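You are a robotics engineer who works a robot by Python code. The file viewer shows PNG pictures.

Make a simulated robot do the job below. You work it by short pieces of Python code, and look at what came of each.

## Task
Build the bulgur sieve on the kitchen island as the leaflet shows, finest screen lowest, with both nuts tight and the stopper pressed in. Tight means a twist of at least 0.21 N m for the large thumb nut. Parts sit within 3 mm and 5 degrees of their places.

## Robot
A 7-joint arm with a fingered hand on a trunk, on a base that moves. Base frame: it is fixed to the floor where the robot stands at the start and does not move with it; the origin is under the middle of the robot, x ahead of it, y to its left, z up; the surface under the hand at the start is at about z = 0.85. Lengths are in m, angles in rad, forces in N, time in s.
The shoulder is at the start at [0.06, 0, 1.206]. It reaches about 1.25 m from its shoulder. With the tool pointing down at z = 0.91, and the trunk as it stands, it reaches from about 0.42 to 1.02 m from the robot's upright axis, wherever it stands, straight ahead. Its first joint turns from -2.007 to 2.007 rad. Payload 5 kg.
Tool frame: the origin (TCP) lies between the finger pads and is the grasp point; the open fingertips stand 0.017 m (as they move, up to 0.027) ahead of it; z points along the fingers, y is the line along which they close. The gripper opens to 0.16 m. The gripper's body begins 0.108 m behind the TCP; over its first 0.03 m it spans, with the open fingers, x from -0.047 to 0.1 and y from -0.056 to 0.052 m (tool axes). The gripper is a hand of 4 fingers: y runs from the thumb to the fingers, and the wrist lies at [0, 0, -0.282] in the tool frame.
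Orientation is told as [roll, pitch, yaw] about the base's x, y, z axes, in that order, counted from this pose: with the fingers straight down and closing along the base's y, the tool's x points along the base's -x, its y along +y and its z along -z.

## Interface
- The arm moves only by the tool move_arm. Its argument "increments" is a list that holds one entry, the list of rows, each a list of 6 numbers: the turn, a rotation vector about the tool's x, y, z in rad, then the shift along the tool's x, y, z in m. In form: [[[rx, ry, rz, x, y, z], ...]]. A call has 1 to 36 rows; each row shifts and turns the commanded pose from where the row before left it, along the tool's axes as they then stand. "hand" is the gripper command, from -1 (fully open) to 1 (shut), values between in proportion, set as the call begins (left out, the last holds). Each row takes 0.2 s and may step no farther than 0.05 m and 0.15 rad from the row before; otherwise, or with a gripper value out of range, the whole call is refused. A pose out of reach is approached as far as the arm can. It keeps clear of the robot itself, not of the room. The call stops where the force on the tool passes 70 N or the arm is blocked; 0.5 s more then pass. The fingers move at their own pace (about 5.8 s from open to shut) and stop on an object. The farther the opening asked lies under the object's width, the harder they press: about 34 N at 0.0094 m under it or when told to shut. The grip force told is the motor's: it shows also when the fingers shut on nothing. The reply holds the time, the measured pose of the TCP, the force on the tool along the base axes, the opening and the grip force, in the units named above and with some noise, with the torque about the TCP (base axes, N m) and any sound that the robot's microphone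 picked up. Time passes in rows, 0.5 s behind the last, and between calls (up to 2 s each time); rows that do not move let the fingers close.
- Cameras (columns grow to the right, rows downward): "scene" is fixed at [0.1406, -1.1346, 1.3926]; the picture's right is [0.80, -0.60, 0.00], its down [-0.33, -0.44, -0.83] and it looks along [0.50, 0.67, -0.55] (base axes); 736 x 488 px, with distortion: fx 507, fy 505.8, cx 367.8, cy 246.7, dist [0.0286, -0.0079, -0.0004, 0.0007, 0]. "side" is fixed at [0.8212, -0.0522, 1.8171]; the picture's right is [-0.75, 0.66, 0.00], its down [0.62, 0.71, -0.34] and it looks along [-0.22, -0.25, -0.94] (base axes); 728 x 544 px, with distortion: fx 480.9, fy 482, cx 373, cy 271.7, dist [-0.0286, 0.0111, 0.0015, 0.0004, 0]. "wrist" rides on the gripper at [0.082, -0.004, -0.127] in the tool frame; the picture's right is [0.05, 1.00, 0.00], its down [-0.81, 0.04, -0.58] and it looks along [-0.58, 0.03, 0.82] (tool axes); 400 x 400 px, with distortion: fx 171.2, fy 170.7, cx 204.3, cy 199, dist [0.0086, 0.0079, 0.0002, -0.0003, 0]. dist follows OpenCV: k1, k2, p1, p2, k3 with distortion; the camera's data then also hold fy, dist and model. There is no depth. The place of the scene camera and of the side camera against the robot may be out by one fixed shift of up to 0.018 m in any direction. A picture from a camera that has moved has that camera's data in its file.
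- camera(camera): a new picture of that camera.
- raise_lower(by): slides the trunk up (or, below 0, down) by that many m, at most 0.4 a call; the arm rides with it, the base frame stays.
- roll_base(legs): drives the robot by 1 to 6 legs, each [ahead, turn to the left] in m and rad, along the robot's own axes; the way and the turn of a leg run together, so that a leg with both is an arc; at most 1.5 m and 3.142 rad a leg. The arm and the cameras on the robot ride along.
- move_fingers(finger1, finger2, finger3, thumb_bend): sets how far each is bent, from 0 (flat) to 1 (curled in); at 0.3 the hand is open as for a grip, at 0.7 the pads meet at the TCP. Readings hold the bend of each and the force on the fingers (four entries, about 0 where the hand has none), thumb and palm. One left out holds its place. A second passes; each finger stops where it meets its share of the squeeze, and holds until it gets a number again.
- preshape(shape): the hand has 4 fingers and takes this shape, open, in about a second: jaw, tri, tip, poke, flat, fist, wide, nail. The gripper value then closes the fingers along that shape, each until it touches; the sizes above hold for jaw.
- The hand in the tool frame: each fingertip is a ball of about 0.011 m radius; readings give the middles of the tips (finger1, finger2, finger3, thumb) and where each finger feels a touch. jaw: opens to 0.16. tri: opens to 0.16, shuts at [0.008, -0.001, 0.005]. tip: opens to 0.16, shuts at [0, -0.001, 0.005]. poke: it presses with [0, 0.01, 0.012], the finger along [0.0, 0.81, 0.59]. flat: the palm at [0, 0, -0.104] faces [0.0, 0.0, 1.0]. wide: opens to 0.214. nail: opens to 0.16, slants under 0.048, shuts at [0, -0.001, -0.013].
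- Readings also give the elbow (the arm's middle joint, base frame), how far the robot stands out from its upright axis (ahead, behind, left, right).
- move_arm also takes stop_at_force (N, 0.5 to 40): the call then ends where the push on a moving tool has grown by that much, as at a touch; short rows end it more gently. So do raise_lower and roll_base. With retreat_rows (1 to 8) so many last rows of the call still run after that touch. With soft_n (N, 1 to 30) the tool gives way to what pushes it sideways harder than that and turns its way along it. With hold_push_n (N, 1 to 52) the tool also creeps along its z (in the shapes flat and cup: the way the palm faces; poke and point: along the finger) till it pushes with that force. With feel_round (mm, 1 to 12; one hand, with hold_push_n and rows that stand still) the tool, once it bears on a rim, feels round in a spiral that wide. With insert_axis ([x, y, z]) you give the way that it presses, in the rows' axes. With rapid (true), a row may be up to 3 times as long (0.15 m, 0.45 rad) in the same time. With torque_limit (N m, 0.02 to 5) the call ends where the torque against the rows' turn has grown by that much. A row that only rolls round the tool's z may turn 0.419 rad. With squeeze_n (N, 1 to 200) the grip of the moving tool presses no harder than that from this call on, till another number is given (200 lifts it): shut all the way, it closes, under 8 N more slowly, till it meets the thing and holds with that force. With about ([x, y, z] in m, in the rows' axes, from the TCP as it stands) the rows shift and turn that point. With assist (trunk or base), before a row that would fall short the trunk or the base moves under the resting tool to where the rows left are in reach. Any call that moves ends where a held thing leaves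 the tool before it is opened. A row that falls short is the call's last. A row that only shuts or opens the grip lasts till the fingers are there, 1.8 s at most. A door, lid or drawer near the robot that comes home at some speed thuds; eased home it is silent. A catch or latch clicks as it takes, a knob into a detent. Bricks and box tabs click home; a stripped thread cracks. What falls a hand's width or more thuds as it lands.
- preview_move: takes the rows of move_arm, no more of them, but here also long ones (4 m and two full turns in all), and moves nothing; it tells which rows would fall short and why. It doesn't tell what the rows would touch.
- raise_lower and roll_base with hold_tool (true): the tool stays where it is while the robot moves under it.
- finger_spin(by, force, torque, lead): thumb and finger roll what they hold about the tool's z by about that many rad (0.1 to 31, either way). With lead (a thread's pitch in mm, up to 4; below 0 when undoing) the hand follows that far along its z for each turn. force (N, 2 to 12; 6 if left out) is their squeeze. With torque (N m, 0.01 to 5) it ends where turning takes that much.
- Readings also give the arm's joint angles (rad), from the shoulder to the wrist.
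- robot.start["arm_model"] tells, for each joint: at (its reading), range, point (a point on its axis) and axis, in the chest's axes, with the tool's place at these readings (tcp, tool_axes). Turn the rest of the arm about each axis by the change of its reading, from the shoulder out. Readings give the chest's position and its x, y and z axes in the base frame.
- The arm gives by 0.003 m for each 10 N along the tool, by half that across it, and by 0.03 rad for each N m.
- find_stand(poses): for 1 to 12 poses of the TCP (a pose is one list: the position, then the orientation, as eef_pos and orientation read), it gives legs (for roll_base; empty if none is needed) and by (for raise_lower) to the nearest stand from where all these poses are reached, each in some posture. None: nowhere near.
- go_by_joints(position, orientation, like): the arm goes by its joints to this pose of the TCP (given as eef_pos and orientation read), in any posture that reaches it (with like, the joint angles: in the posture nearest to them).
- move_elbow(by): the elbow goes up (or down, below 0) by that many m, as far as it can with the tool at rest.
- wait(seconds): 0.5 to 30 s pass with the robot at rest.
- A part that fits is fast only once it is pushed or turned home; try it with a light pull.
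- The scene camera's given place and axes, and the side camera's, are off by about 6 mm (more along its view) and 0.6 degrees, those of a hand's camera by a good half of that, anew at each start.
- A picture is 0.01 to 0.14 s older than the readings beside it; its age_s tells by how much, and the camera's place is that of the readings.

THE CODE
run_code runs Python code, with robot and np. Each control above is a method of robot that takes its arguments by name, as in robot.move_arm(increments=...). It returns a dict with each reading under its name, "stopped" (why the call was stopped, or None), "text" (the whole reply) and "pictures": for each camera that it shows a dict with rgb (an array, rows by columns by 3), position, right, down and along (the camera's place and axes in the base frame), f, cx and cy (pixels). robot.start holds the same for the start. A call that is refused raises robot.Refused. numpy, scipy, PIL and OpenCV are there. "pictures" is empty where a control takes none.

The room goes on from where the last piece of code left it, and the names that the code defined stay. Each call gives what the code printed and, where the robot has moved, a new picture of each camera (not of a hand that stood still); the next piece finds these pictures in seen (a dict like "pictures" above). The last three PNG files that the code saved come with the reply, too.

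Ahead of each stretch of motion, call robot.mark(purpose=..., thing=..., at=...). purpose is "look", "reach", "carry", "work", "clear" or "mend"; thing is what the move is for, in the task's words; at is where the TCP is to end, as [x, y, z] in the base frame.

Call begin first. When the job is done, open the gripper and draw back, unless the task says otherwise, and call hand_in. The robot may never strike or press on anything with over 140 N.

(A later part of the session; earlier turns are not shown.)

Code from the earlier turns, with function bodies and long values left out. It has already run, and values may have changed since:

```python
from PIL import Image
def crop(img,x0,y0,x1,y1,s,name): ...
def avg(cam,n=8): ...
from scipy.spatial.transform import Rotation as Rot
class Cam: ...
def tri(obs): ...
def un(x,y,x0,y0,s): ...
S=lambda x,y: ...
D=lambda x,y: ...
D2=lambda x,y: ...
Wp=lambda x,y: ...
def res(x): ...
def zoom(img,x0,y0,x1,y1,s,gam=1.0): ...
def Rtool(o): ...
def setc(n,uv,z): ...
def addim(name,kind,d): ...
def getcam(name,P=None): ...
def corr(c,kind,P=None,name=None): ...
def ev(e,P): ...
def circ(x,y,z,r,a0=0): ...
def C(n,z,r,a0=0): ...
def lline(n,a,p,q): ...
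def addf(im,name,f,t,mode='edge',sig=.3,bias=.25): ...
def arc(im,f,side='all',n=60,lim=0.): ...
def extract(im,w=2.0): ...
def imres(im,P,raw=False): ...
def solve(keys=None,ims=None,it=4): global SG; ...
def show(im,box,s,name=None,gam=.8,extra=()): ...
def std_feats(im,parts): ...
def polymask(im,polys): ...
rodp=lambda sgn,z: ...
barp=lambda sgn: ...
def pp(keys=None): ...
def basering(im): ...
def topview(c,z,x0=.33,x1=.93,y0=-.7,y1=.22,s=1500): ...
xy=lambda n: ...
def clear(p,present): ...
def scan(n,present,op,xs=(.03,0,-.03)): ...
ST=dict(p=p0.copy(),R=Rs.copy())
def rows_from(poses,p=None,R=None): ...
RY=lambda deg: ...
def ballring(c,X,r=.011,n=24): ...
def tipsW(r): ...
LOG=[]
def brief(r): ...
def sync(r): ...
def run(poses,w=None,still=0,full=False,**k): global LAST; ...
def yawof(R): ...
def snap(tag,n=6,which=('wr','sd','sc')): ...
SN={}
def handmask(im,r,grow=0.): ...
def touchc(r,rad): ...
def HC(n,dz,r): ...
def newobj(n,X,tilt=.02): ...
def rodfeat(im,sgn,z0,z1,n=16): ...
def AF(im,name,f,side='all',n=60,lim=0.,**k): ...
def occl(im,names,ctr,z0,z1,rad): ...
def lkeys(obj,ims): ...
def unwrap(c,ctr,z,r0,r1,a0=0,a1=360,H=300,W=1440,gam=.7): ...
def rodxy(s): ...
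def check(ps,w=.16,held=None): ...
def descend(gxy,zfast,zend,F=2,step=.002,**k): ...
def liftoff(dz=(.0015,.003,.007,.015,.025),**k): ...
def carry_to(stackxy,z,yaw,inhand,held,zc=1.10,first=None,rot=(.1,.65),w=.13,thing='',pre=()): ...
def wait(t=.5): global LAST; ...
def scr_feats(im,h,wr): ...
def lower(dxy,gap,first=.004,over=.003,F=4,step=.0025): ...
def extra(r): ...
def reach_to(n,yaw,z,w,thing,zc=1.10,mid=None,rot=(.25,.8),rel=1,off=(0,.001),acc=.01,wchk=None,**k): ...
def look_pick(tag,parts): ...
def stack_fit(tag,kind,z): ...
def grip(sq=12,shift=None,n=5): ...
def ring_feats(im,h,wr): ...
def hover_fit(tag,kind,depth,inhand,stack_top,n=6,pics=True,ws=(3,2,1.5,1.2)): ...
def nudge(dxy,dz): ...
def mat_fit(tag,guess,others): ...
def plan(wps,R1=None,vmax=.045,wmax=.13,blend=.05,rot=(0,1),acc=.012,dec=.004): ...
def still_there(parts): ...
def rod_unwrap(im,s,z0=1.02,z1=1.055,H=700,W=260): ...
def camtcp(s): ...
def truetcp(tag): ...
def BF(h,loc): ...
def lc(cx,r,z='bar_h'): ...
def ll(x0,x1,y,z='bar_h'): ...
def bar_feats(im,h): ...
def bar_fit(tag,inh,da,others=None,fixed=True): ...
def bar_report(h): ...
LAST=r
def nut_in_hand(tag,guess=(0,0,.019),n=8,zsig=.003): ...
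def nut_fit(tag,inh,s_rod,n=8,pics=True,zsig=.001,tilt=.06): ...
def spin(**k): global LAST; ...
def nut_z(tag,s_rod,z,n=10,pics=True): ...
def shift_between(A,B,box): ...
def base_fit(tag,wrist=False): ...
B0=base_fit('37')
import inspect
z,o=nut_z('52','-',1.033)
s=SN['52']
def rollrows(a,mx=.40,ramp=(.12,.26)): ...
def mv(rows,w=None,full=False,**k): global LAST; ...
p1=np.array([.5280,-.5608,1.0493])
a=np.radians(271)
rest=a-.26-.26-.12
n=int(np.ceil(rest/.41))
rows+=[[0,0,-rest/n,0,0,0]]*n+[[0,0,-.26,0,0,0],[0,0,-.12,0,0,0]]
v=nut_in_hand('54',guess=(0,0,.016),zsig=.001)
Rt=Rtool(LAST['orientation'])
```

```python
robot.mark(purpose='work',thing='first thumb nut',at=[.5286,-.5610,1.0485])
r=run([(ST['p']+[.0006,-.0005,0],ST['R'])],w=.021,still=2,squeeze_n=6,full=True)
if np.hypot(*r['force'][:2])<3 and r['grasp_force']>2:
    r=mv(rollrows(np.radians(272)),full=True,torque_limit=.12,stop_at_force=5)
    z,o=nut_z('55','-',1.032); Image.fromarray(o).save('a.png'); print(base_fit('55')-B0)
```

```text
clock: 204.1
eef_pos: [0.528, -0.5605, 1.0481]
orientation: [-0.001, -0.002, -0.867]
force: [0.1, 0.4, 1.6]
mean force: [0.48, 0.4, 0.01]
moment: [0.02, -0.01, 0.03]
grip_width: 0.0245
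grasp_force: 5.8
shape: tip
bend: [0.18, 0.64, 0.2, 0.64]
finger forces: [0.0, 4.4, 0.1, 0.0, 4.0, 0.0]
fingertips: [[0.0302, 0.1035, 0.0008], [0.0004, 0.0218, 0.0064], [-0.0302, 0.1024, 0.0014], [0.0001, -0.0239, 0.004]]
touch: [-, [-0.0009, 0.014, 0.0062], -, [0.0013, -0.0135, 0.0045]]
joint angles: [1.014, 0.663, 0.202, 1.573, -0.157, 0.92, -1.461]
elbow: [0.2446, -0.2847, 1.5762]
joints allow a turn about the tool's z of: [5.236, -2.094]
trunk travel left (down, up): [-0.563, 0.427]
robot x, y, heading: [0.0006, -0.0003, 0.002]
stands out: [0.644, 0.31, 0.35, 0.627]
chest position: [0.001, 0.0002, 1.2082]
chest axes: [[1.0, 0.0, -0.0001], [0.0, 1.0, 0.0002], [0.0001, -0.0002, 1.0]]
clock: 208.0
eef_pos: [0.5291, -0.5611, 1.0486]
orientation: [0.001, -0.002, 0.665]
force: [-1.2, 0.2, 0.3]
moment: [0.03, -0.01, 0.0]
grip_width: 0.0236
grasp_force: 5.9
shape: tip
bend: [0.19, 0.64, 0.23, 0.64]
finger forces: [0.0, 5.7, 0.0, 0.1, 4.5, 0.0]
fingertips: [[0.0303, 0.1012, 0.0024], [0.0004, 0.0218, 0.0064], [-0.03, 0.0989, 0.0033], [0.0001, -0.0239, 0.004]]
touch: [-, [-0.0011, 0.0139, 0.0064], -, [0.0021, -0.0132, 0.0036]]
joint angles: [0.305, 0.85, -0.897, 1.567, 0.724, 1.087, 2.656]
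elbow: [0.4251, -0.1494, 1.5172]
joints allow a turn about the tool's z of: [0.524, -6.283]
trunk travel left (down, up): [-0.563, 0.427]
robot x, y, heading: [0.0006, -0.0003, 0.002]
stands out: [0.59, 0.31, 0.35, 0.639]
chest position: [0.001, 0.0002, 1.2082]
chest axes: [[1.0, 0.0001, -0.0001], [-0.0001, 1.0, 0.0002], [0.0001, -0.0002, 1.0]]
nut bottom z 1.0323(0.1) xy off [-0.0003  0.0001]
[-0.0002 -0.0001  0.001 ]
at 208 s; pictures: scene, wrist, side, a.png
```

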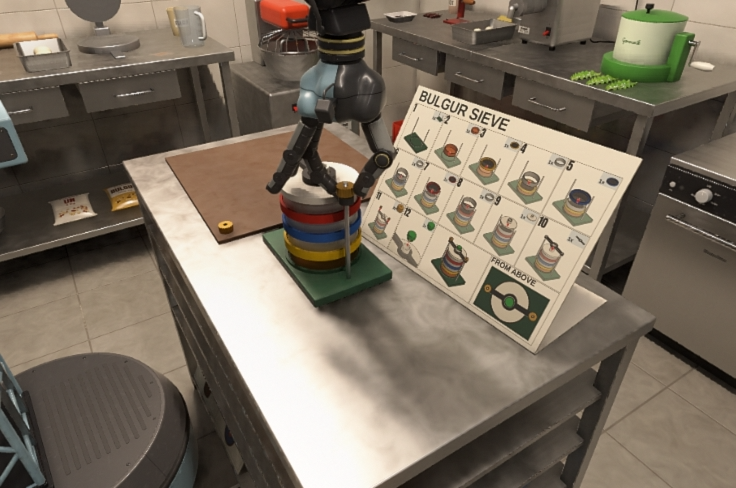

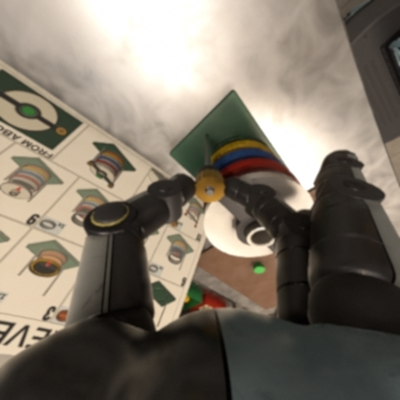

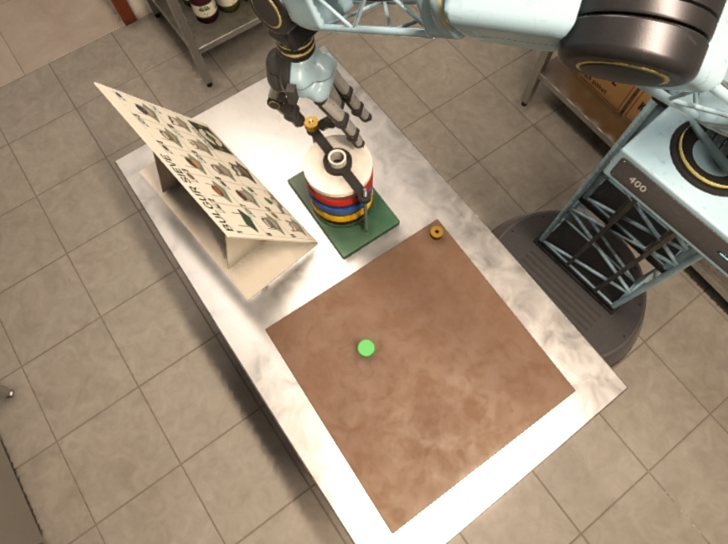

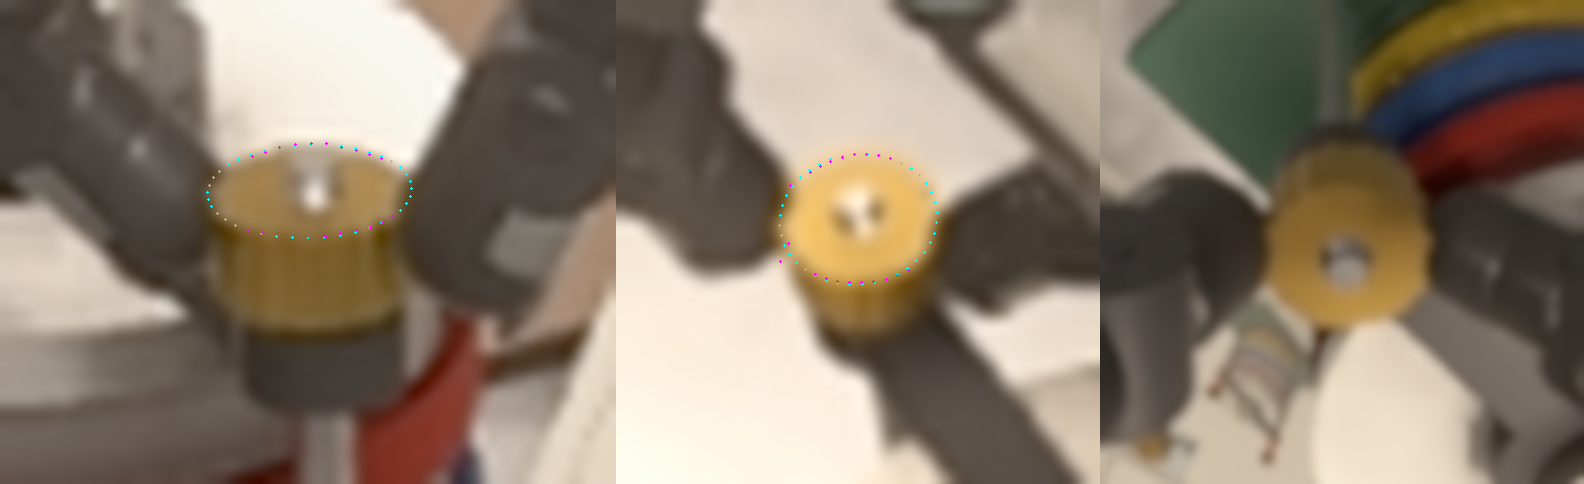

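```python
Z6=[[0.]*6]
def back(deg,w=.035,dp=None):
    rows=rollrows(-np.radians(deg))
    if dp is not None:
        rows[0][3:]=[float(x) for x in ST['R'].T@np.array(dp)]
    return mv(Z6+rows,w=w,torque_limit=.25)
def stroke(deg,tl=.12,sq=6,w=.021):
    r=mv(Z6+rollrows(np.radians(deg)),w=w,squeeze_n=sq,torque_limit=tl,stop_at_force=6); extra(r); return r
robot.mark(purpose='work',thing='first thumb nut',at=[.5286,-.5610,1.0485])
oo=[]
for i in range(3):
    r=back(272)
    if r['stopped']: break
    r=stroke(272)
    z,o=nut_z('%d'%(56+i),'-',z-.0009); oo.append(o)
    if r['stopped']: break
print(base_fit('%d'%(56+len(oo)-1))-B0)
Image.fromarray(np.vstack(oo)).save('a.png')
```

```text
t 212.5 stop None pos [0.5292, -0.5607, 1.0503] rpy° [  0.    -0.11 -49.73] F [0.2, -0.8, -0.7] M [-0.01, 0.01, 0.01] w 0.0339 gf 0.0
t 216.7 stop None pos [0.5278, -0.5617, 1.0495] rpy° [ 0.   -0.23 37.87] F [-3.5, 1.9, 0.0] M [0.02, 0.03, 0.01] w 0.0229 gf 5.6
    finger forces: [0.0, 6.5, 0.0, 0.0, 3.0, 0.0]
    touch: [-, [-0.0002, 0.0136, 0.0064], -, [-0.0004, -0.0126, 0.0056]]
nut bottom z 1.0312(0.1) xy off [-0.0003 -0.0002]
t 221.4 stop None pos [0.5294, -0.56, 1.0495] rpy° [ -0.23   0.11 -49.73] F [-0.2, 0.5, -1.0] M [-0.02, 0.01, -0.05] w 0.0363 gf 0.1
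t 225.6 stop None pos [0.5276, -0.5609, 1.0495] rpy° [-0.23  0.17 37.64] F [-4.0, -1.4, -0.5] M [-0.03, 0.02, 0.02] w 0.0241 gf 6.4
    finger forces: [0.1, 4.7, 0.0, 0.1, 3.5, 0.0]
    touch: [-, [0.0, 0.0137, 0.0062], -, [0.0007, -0.0125, 0.0053]]
nut bottom z 1.0305(0.1) xy off [-0.0003 -0.0002]
t 230.2 stop None pos [0.5295, -0.5603, 1.0485] rpy° [ -0.29   0.11 -49.9 ] F [0.2, -0.5, 0.4] M [0.0, 0.0, -0.02] w 0.0346 gf 0.0
t 234.5 stop None pos [0.5279, -0.561, 1.0501] rpy° [ 0.23 -0.06 37.93] F [-2.4, 1.1, 0.1] M [0.0, 0.02, 0.02] w 0.0231 gf 5.7
    finger forces: [0.0, 5.1, 0.0, 0.0, 3.3, 0.0]
    touch: [-, [0.0005, 0.0139, 0.0077], -, [-0.0015, -0.0124, 0.0065]]
nut bottom z 1.0297(0.1) xy off [-0.0003  0.    ]
[-0.0001 -0.0001  0.0013]
at 234 s; pictures: scene, wrist, side, a.png
```

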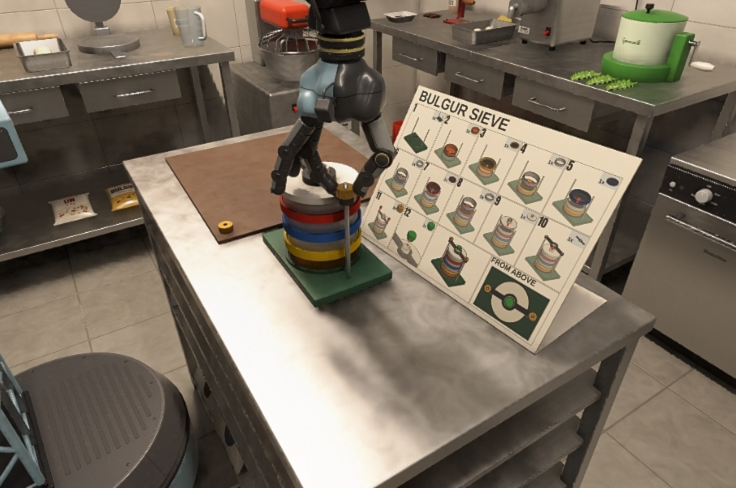

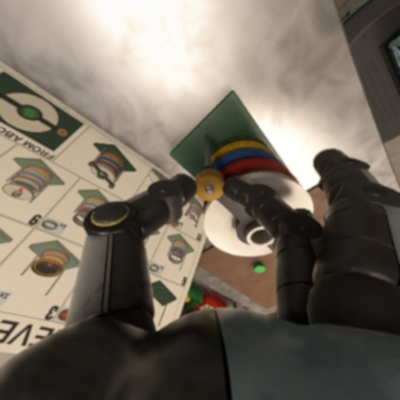

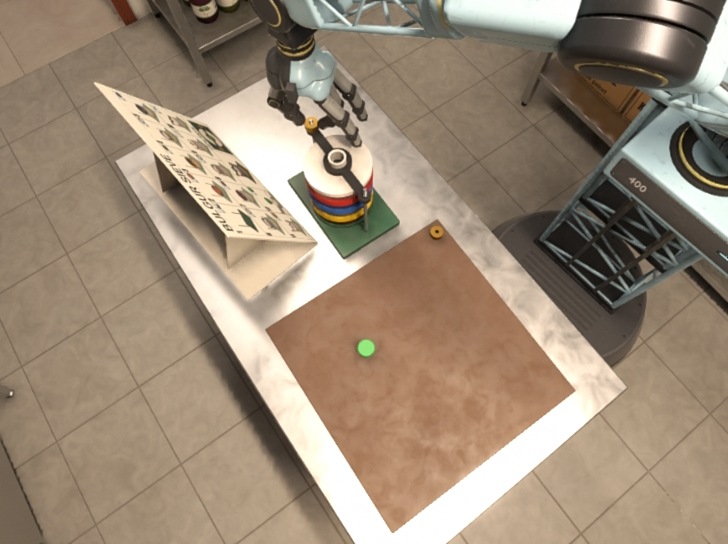

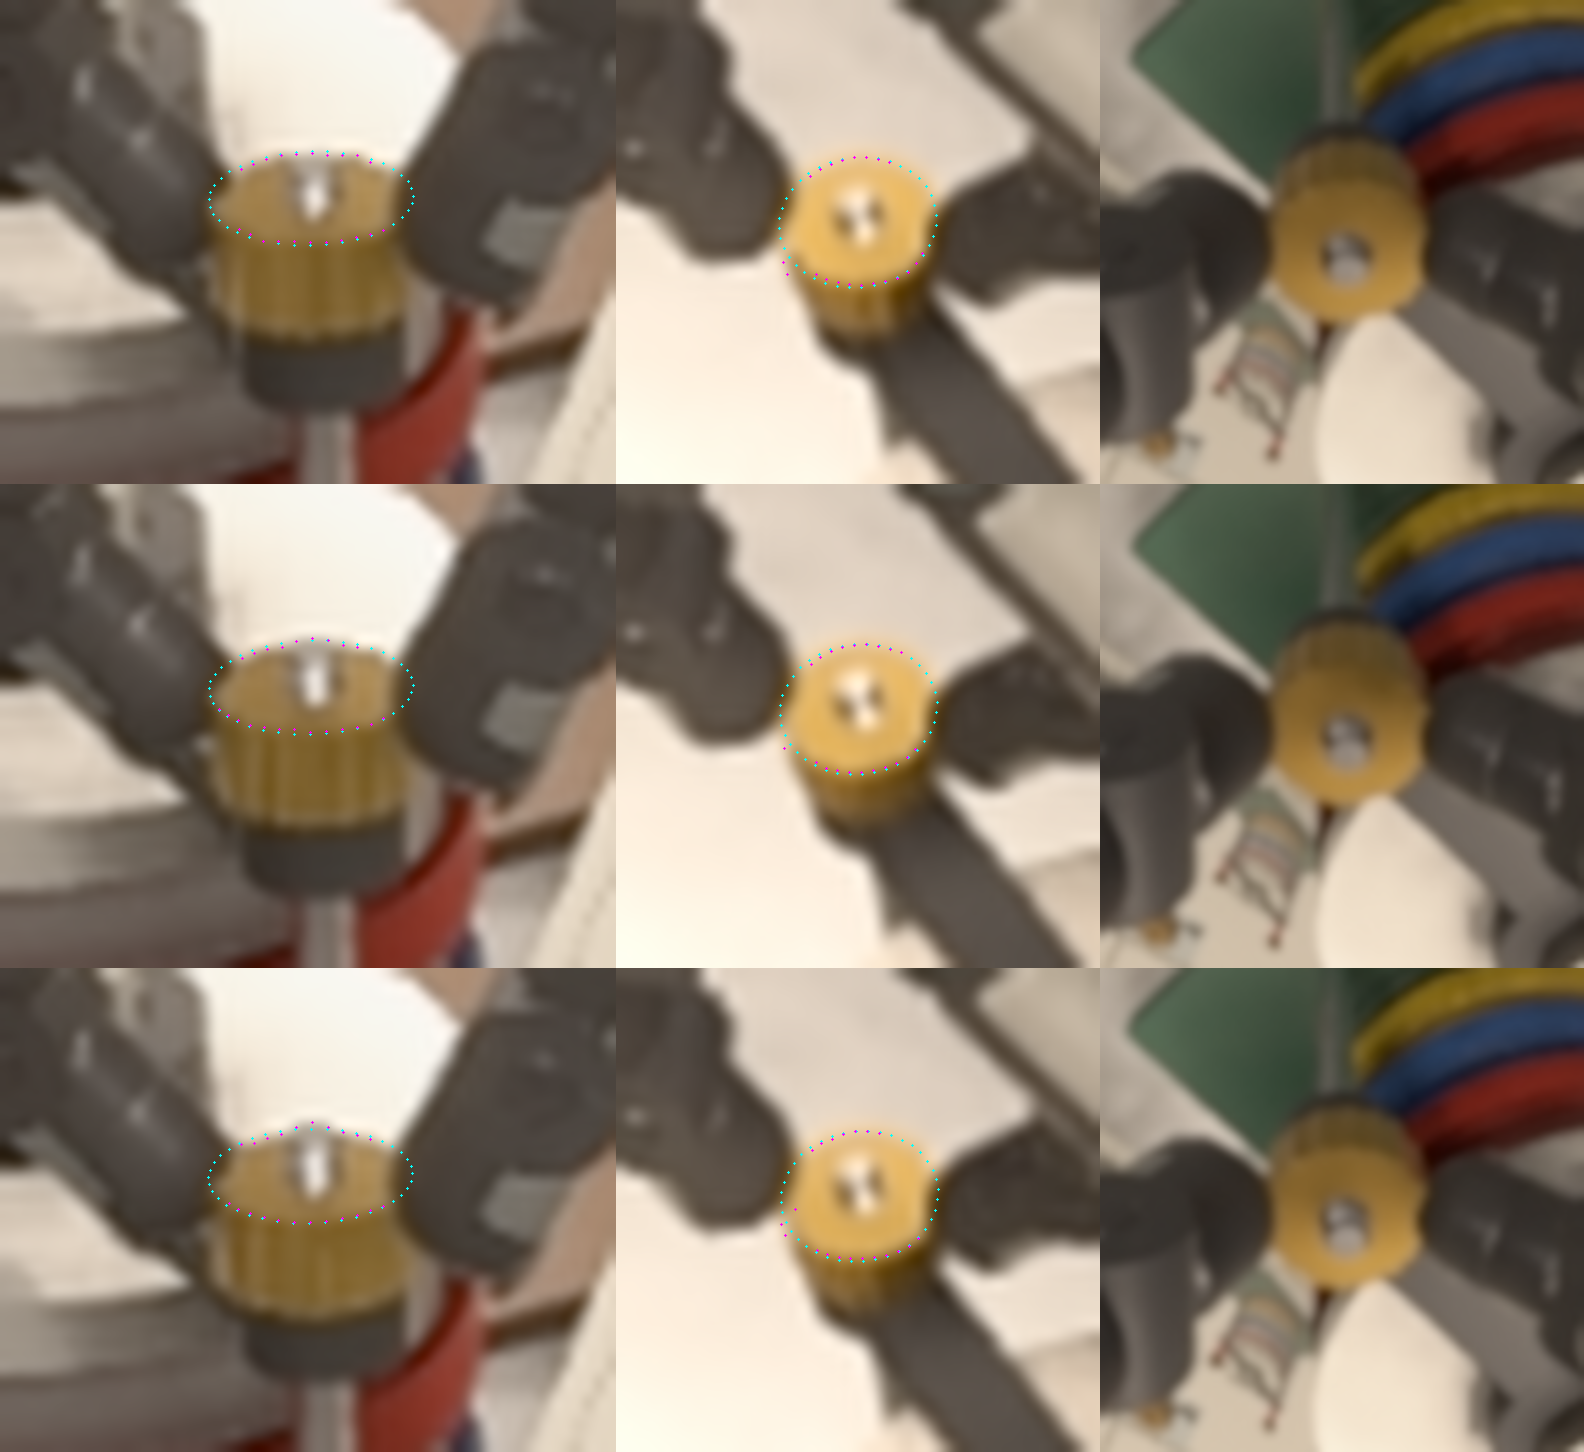

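```python
robot.mark(purpose='work',thing='first thumb nut',at=[.528,-.5608,1.0485])
r=back(272,dp=[-.0007,.0002,-.0005])
if not r['stopped']:
    r=stroke(272,tl=.09)
z,o=nut_z('59','-',z-.0009)
def ends(tag):
    s=SN[tag]; out=[]
    for sg in '+-':
        u=getcam('sc59').proj(np.r_[rodxy(sg),1.03])[0].astype(int); out.append(zoom(s['sc']['rgb'],u[0]-24,u[1]-22,u[0]+24,u[1]+22,12,.65))
    return np.hstack(out)
Image.fromarray(o).save('a.png'); Image.fromarray(np.vstack([ends('52'),ends('59')])).save('b.png')
```

```text
t 239.0 stop None pos [0.5287, -0.5609, 1.0484] rpy° [  0.06  -0.11 -49.45] F [0.0, 0.6, -0.3] M [0.02, 0.02, 0.03] w 0.0341 gf 0.0
t 243.2 stop None pos [0.5282, -0.5609, 1.0482] rpy° [ 0.29 -0.11 37.87] F [-3.4, 1.1, 0.3] M [0.0, 0.02, 0.02] w 0.0243 gf 6.3
    finger forces: [0.1, 6.4, 0.0, 0.0, 3.0, 0.0]
    touch: [-, [-0.0001, 0.0138, 0.0056], -, [0.0004, -0.0132, 0.0058]]
nut bottom z 1.0287(0.2) xy off [-0.0003 -0.0003]
at 243 s; pictures: scene, wrist, side, a.png, b.png
```

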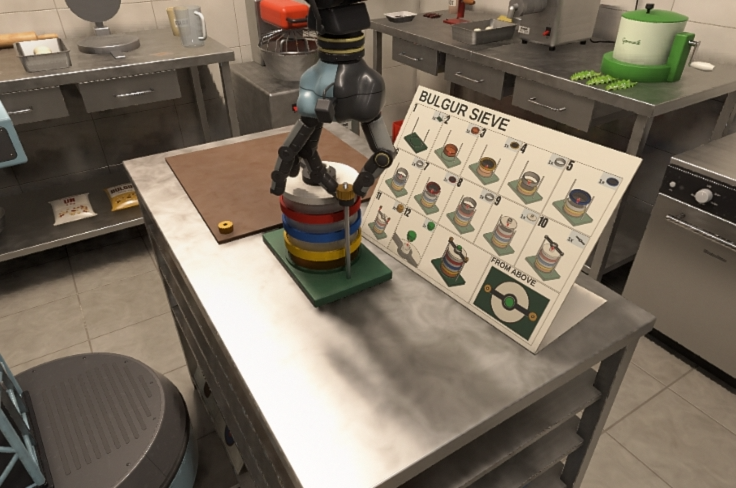

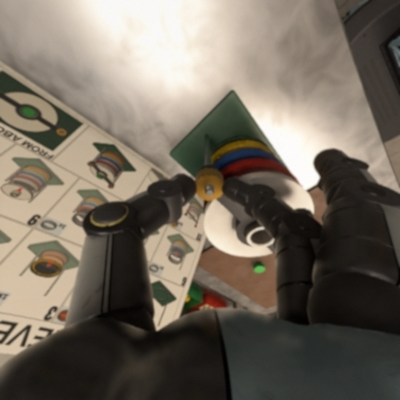

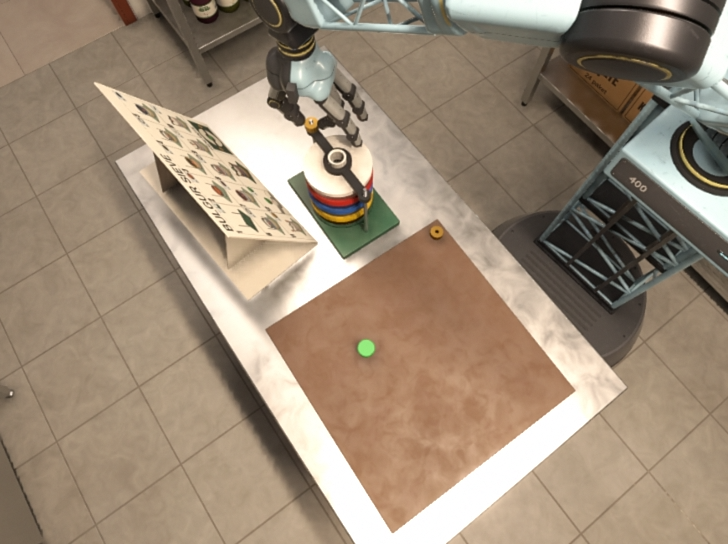

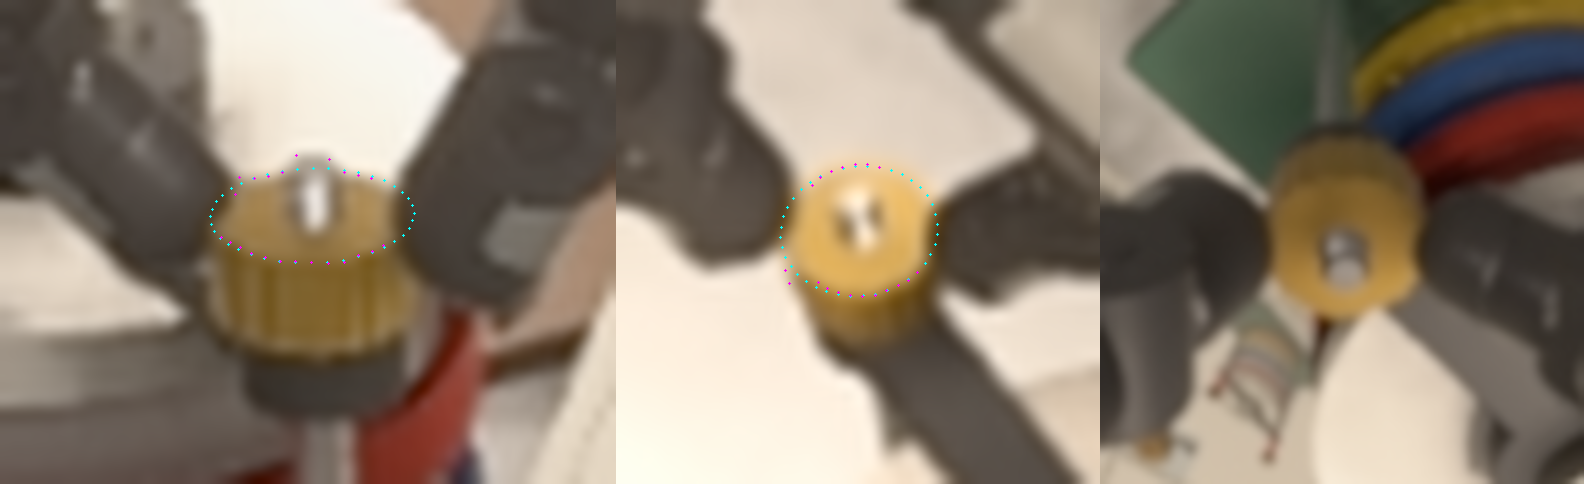

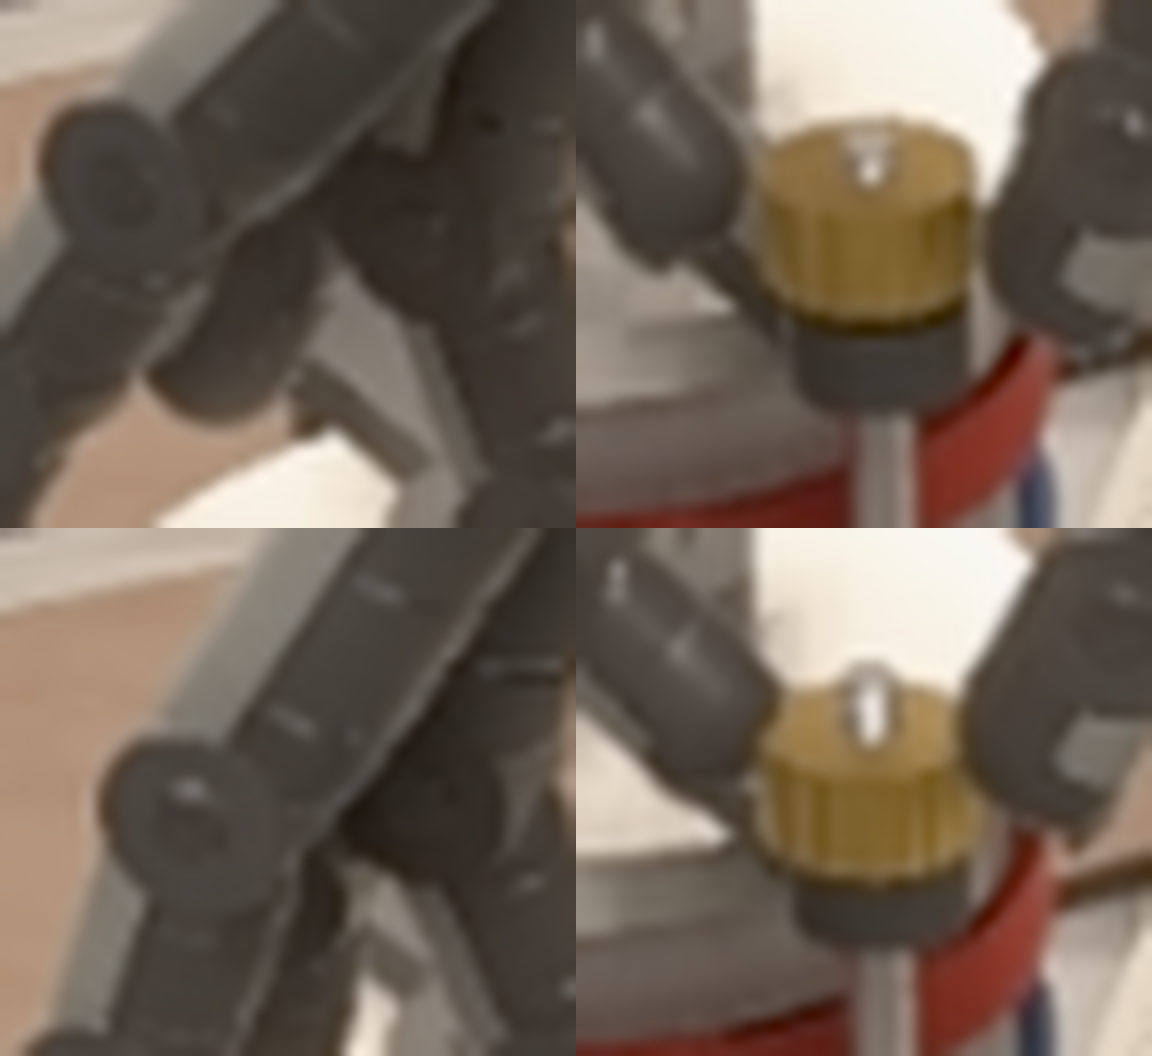

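```python
cs=getcam('sc59'); cd=getcam('sd59')
u=cs.proj(np.r_[rodxy('-'),1.018])[0].astype(int); print(u)
for t in ['52','55','56','57','58','59']:
    A=SN['53']; B=SN[t]
    q=cd.proj(np.r_[rodxy('+'),1.025])[0].astype(int); m=cd.proj(np.r_[xy('b')*.4+rodxy('+')*.6,1.025])[0].astype(int)
    col=B['sc']['rgb'][u[1]-3:u[1]+10,u[0]-2:u[0]+3].mean((1,2))
    print(t,'boss-',shift_between(A['sc']['rgb'],B['sc']['rgb'],(u[0]-9,u[1]+1,u[0]+10,u[1]+8)),'boss+ side',shift_between(A['sd']['rgb'],B['sd']['rgb'],(q[0]-10,q[1]-10,q[0]+10,q[1]+10)),'arm+',shift_between(A['sd']['rgb'],B['sd']['rgb'],(m[0]-8,m[1]-8,m[0]+8,m[1]+8)),np.round(col))
print('px per mm z side',cd.proj(np.r_[rodxy('+'),1.026])[0]-cd.proj(np.r_[rodxy('+'),1.025])[0])
Image.fromarray(np.hstack([zoom(SN[t]['sd']['rgb'],295,105,390,215,8,.7) for t in('52','59')])).save('a.png')
Image.fromarray(np.hstack([zoom(SN[t]['sc']['rgb'],270,140,370,240,8,.7) for t in('57','59')])).save('b.png')
```

```text
[345 200]
52 boss- (array([-0.  , -0.01], dtype=float32), 1.0) boss+ side (array([-0.  ,  0.01], dtype=float32), 1.0) arm+ (array([0., 0.], dtype=float32), 1.0) [35. 12. 24. 26. 25. 25. 25. 25. 35. 54. 57. 56. 56.]
55 boss- (array([-0.  ,  0.05], dtype=float32), 0.98) boss+ side (array([-0.01,  0.02], dtype=float32), 1.0) arm+ (array([-0.01, -0.07], dtype=float32), 1.0) [50. 22. 24. 27. 27. 27. 27. 27. 36. 54. 58. 56. 56.]
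56 boss- (array([-0., -0.], dtype=float32), 0.98) boss+ side (array([-0.02,  0.02], dtype=float32), 1.0) arm+ (array([-0.02, -0.07], dtype=float32), 1.0) [57. 39. 24. 24. 26. 26. 26. 26. 36. 54. 57. 56. 56.]
57 boss- (array([0.02, 0.02], dtype=float32), 0.97) boss+ side (array([-0.02,  0.01], dtype=float32), 0.99) arm+ (array([ 0.01, -0.04], dtype=float32), 1.0) [54. 54. 28. 24. 25. 26. 26. 26. 35. 54. 57. 56. 56.]
58 boss- (array([0.1 , 0.01], dtype=float32), 0.97) boss+ side (array([-0.02, -0.  ], dtype=float32), 0.99) arm+ (array([ 0.06, -0.01], dtype=float32), 1.0) [57. 58. 47. 26. 25. 26. 26. 26. 35. 54. 58. 57. 57.]
59 boss- (array([0.06, 0.44], dtype=float32), 0.9) boss+ side (array([-0.03, -0.35], dtype=float32), 0.95) arm+ (array([-0.21, -0.86], dtype=float32), 0.99) [56. 56. 58. 31. 23. 24. 25. 25. 25. 42. 58. 59. 58.]
px per mm z side [-0.01   -0.2627]
at 243 s; pictures: a.png, b.png
```

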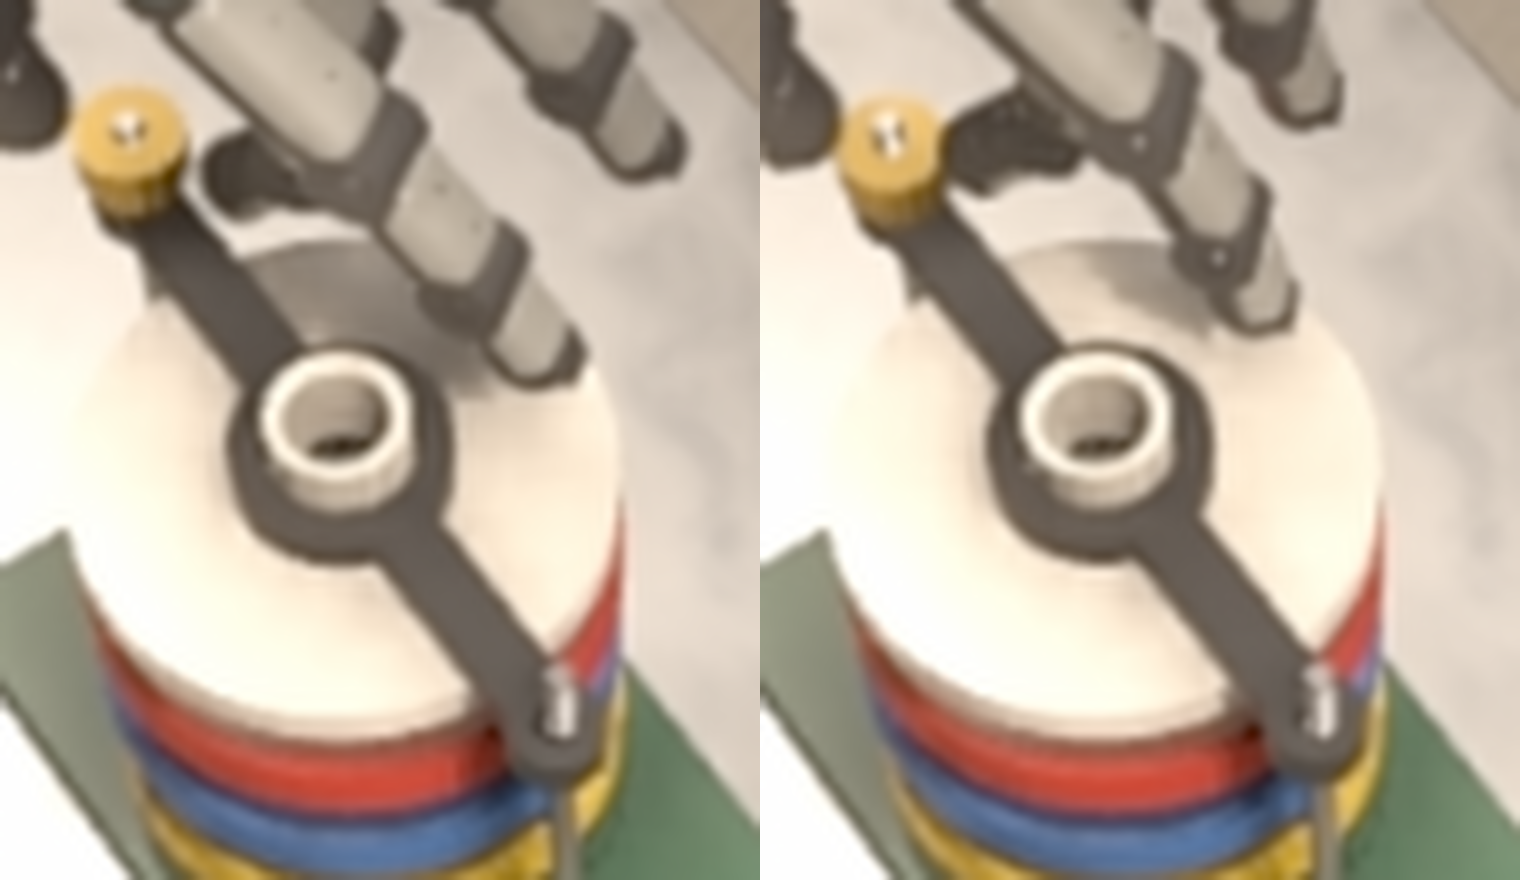

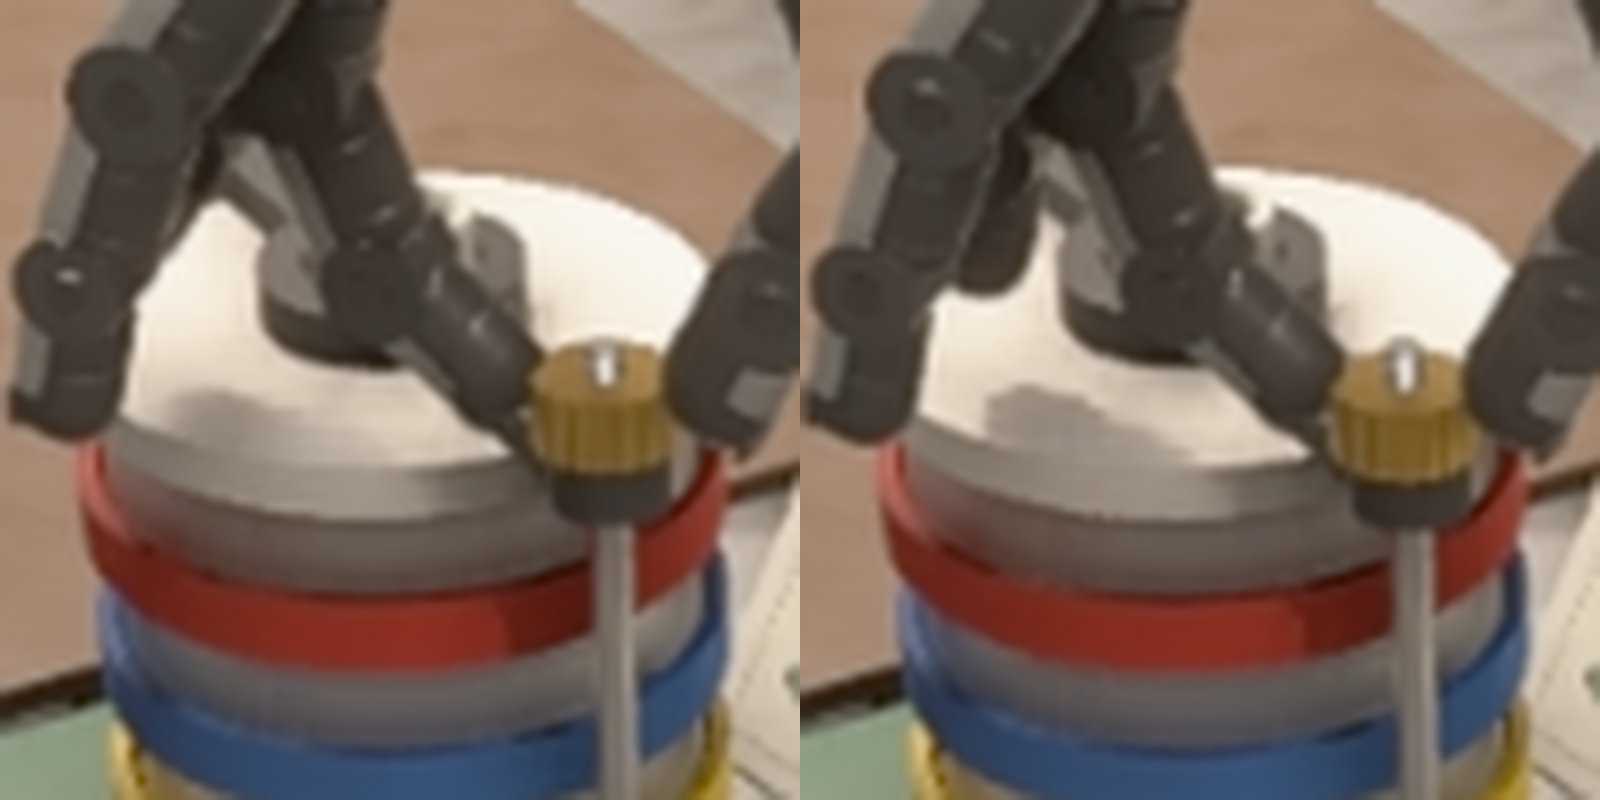

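```python
robot.mark(purpose='mend',thing='first thumb nut',at=[.528,-.5608,1.0488])
rows=rollrows(-np.radians(222))
r=mv(rows,torque_limit=.15,stop_at_force=7); extra(r)
z,o=nut_z('60','-',1.0294); Image.fromarray(o).save('a.png')
def barstate(t,ref='53'):
    A=SN[ref]; B=SN[t]; u=cs.proj(np.r_[rodxy('-'),1.018])[0].astype(int); v=cs.proj(np.r_[rodxy('+'),1.023])[0].astype(int)
    q=cd.proj(np.r_[rodxy('+'),1.025])[0].astype(int)
    print(t,'vs',ref,'boss-',shift_between(A['sc']['rgb'],B['sc']['rgb'],(u[0]-9,u[1]+1,u[0]+10,u[1]+8)),'boss+ side',shift_between(A['sd']['rgb'],B['sd']['rgb'],(q[0]-10,q[1]+1,q[0]+10,q[1]+11)),'boss+ scene',shift_between(A['sc']['rgb'],B['sc']['rgb'],(v[0]-10,v[1]-5,v[0]+14,v[1]+10)),np.round(B['sc']['rgb'][u[1]-3:u[1]+10,u[0]-2:u[0]+3].mean((1,2))))
barstate('59'); barstate('60'); barstate('60','54')
Image.fromarray(np.hstack([zoom(SN[t]['sc']['rgb'],270,130,370,230,8,.7) for t in('54','60')])).save('b.png')
```

```text
t 246.2 stop None pos [0.5286, -0.5596, 1.0505] rpy° [ -0.29  -0.06 -99.41] F [1.1, 1.0, 0.5] M [0.04, 0.02, -0.03] w 0.0248 gf 5.8
    finger forces: [0.0, 5.2, 0.1, 0.0, 4.6, 0.0]
    touch: [-, [0.0, 0.0124, 0.0059], -, [0.0001, -0.0139, 0.0072]]
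nut bottom z 1.0296(0.2) xy off [-0.0003 -0.0002]
59 vs 53 boss- (array([0.06, 0.44], dtype=float32), 0.9) boss+ side (array([-0.07, -0.4 ], dtype=float32), 0.92) boss+ scene (array([-1.03,  1.51], dtype=float32), 0.3) [56. 56. 58. 31. 23. 24. 25. 25. 25. 42. 58. 59. 58.]
60 vs 53 boss- (array([-0.42,  0.24], dtype=float32), 0.92) boss+ side (array([ 0.3 , -0.17], dtype=float32), 0.95) boss+ scene None [50. 51. 43. 23. 22. 24. 24. 24. 27. 47. 55. 55. 55.]
60 vs 54 boss- (array([-0.08,  0.7 ], dtype=float32), 0.34) boss+ side (array([ 0.29, -0.22], dtype=float32), 0.95) boss+ scene (array([-0.08,  0.58], dtype=float32), 0.46) [50. 51. 43. 23. 22. 24. 24. 24. 27. 47. 55. 55. 55.]
at 246 s; pictures: scene, wrist, side, a.png, b.png
```

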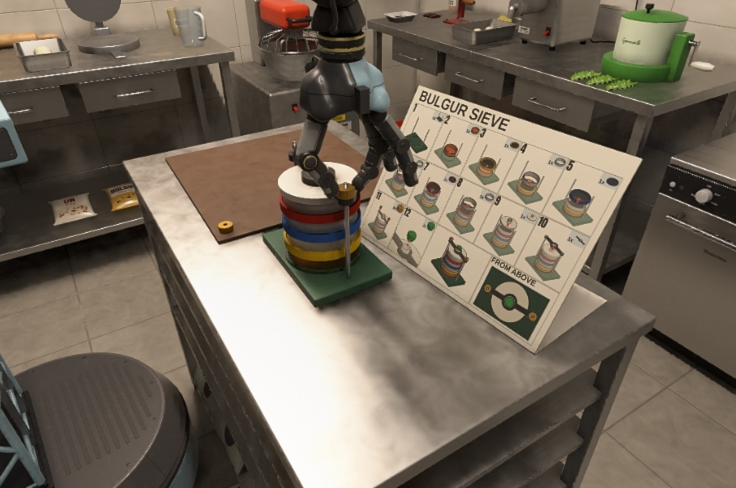

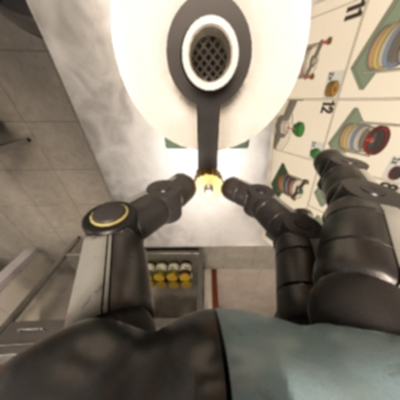

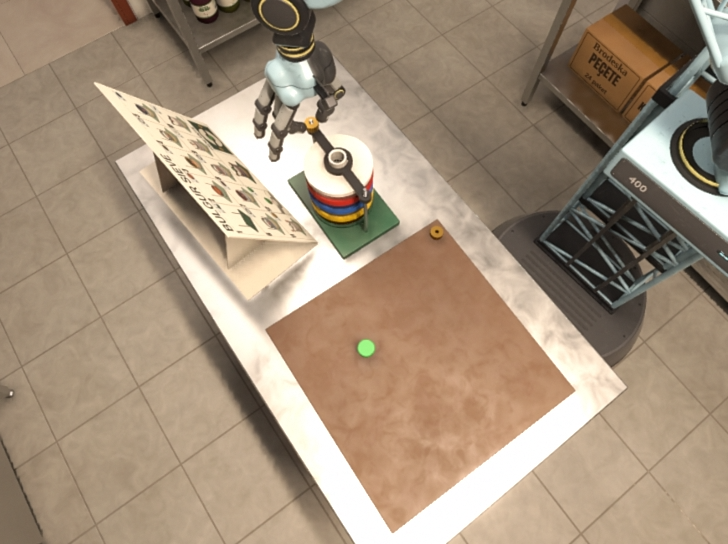

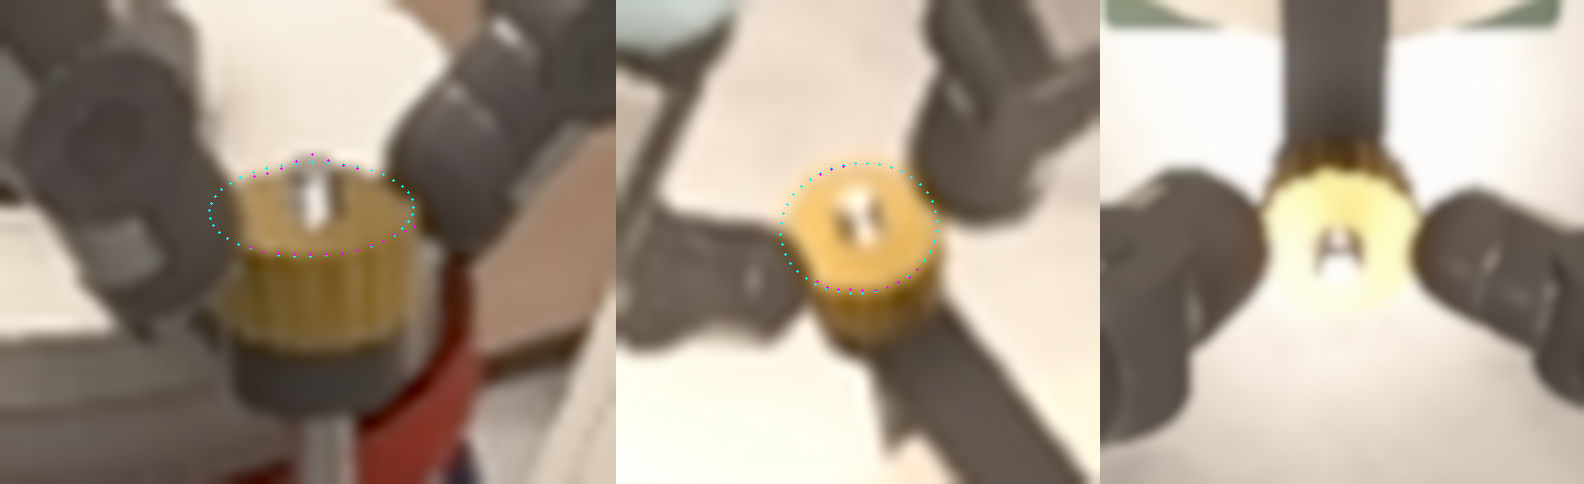

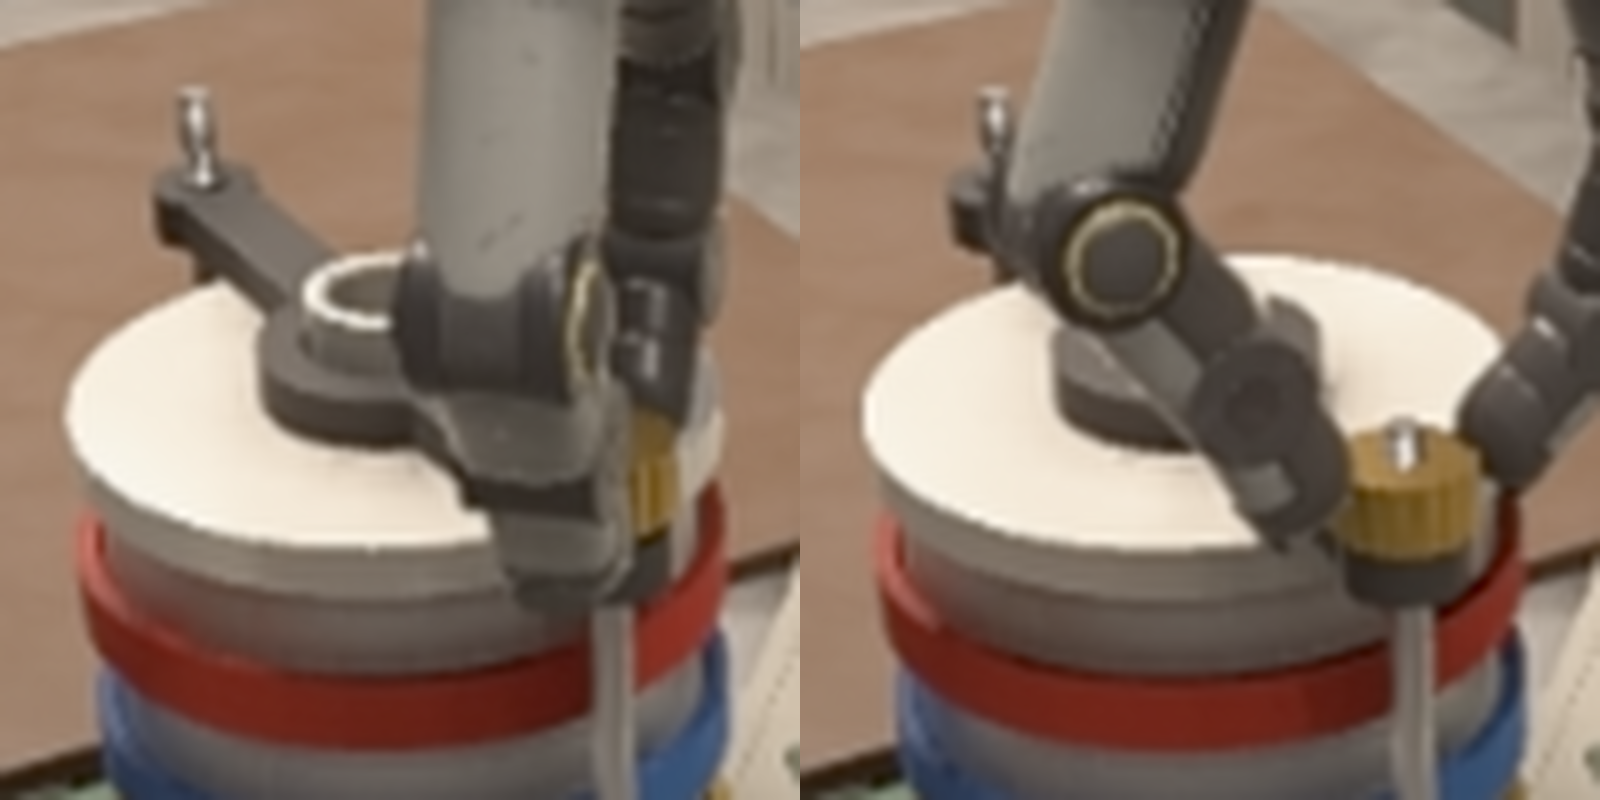

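```python
still_there(['nA','stp']); print(base_fit('60')-B0)
r=reach_to('nA',0,.898,.042,'second thumb nut',zc=1.105,rot=(.15,.75))
if r:
    snap('61'); look_pick('61',['nA']); T=truetcp('61'); Rt=Rtool(r['orientation']); print('true tcp',T,'nut',xy('nA'),'nut in tool',Rt.T@(np.r_[xy('nA'),.8596]-T))
    barstate('61','54'); barstate('61'); z,o=nut_z('61b','-',1.0294); Image.fromarray(o).save('b.png')
    Image.fromarray(np.hstack([zoom(SN['61']['sc']['rgb'],270,130,370,230,8,.7),zoom(SN['61']['sd']['rgb'],290,110,390,210,8,.7)])).save('c.png')
```

```text
{'nA': array([-0.1, -0.1]), 'stp': array([0.1, 0.1])}
[-0.0001 -0.      0.0001]
rows 28 clear rods (np.float64(0.015), 0) leaflet (np.float64(0.151), 0)
t 253.3 stop None pos [0.4345, -0.2756, 0.8986] rpy° [-0.17  0.17  0.  ] F [-0.5, -0.4, -0.7] M [0.02, -0.02, -0.02] w 0.0421 gf 0.1
    finger forces: [0.0, 0.0, 0.0, 0.0, 0.0, 0.0]
err [-0.0022 -0.0001  0.0006]
w61_e0=-0.0008(0.5)  w61_e1=0.0001(0.2)  w61_e2=-0.0005(0.9)  w61_e3=0.0000(1.0)  w61_e4=0.0002(1.0)  w61_e5=0.0000(1.0)
true tcp [ 0.4336 -0.2772  0.8988] nut [ 0.4367 -0.2765] nut in tool [-0.0031  0.0008  0.0392]
61 vs 54 boss- (array([0.07, 0.02], dtype=float32), 0.46) boss+ side (array([ 0.34, -0.22], dtype=float32), 0.93) boss+ scene (array([-0.41,  0.19], dtype=float32), 0.96) [54. 55. 47. 27. 26. 28. 28. 28. 32. 54. 64. 64. 63.]
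61 vs 53 boss- (array([-0.65,  0.29], dtype=float32), 0.69) boss+ side (array([ 0.34, -0.18], dtype=float32), 0.91) boss+ scene (array([1.11, 2.87], dtype=float32), 0.2) [54. 55. 47. 27. 26. 28. 28. 28. 32. 54. 64. 64. 63.]
nut bottom z 1.0295(0.2) xy off [-0.0005  0.0001]
at 253 s; pictures: scene, wrist, side, a.png, b.png, c.png
```

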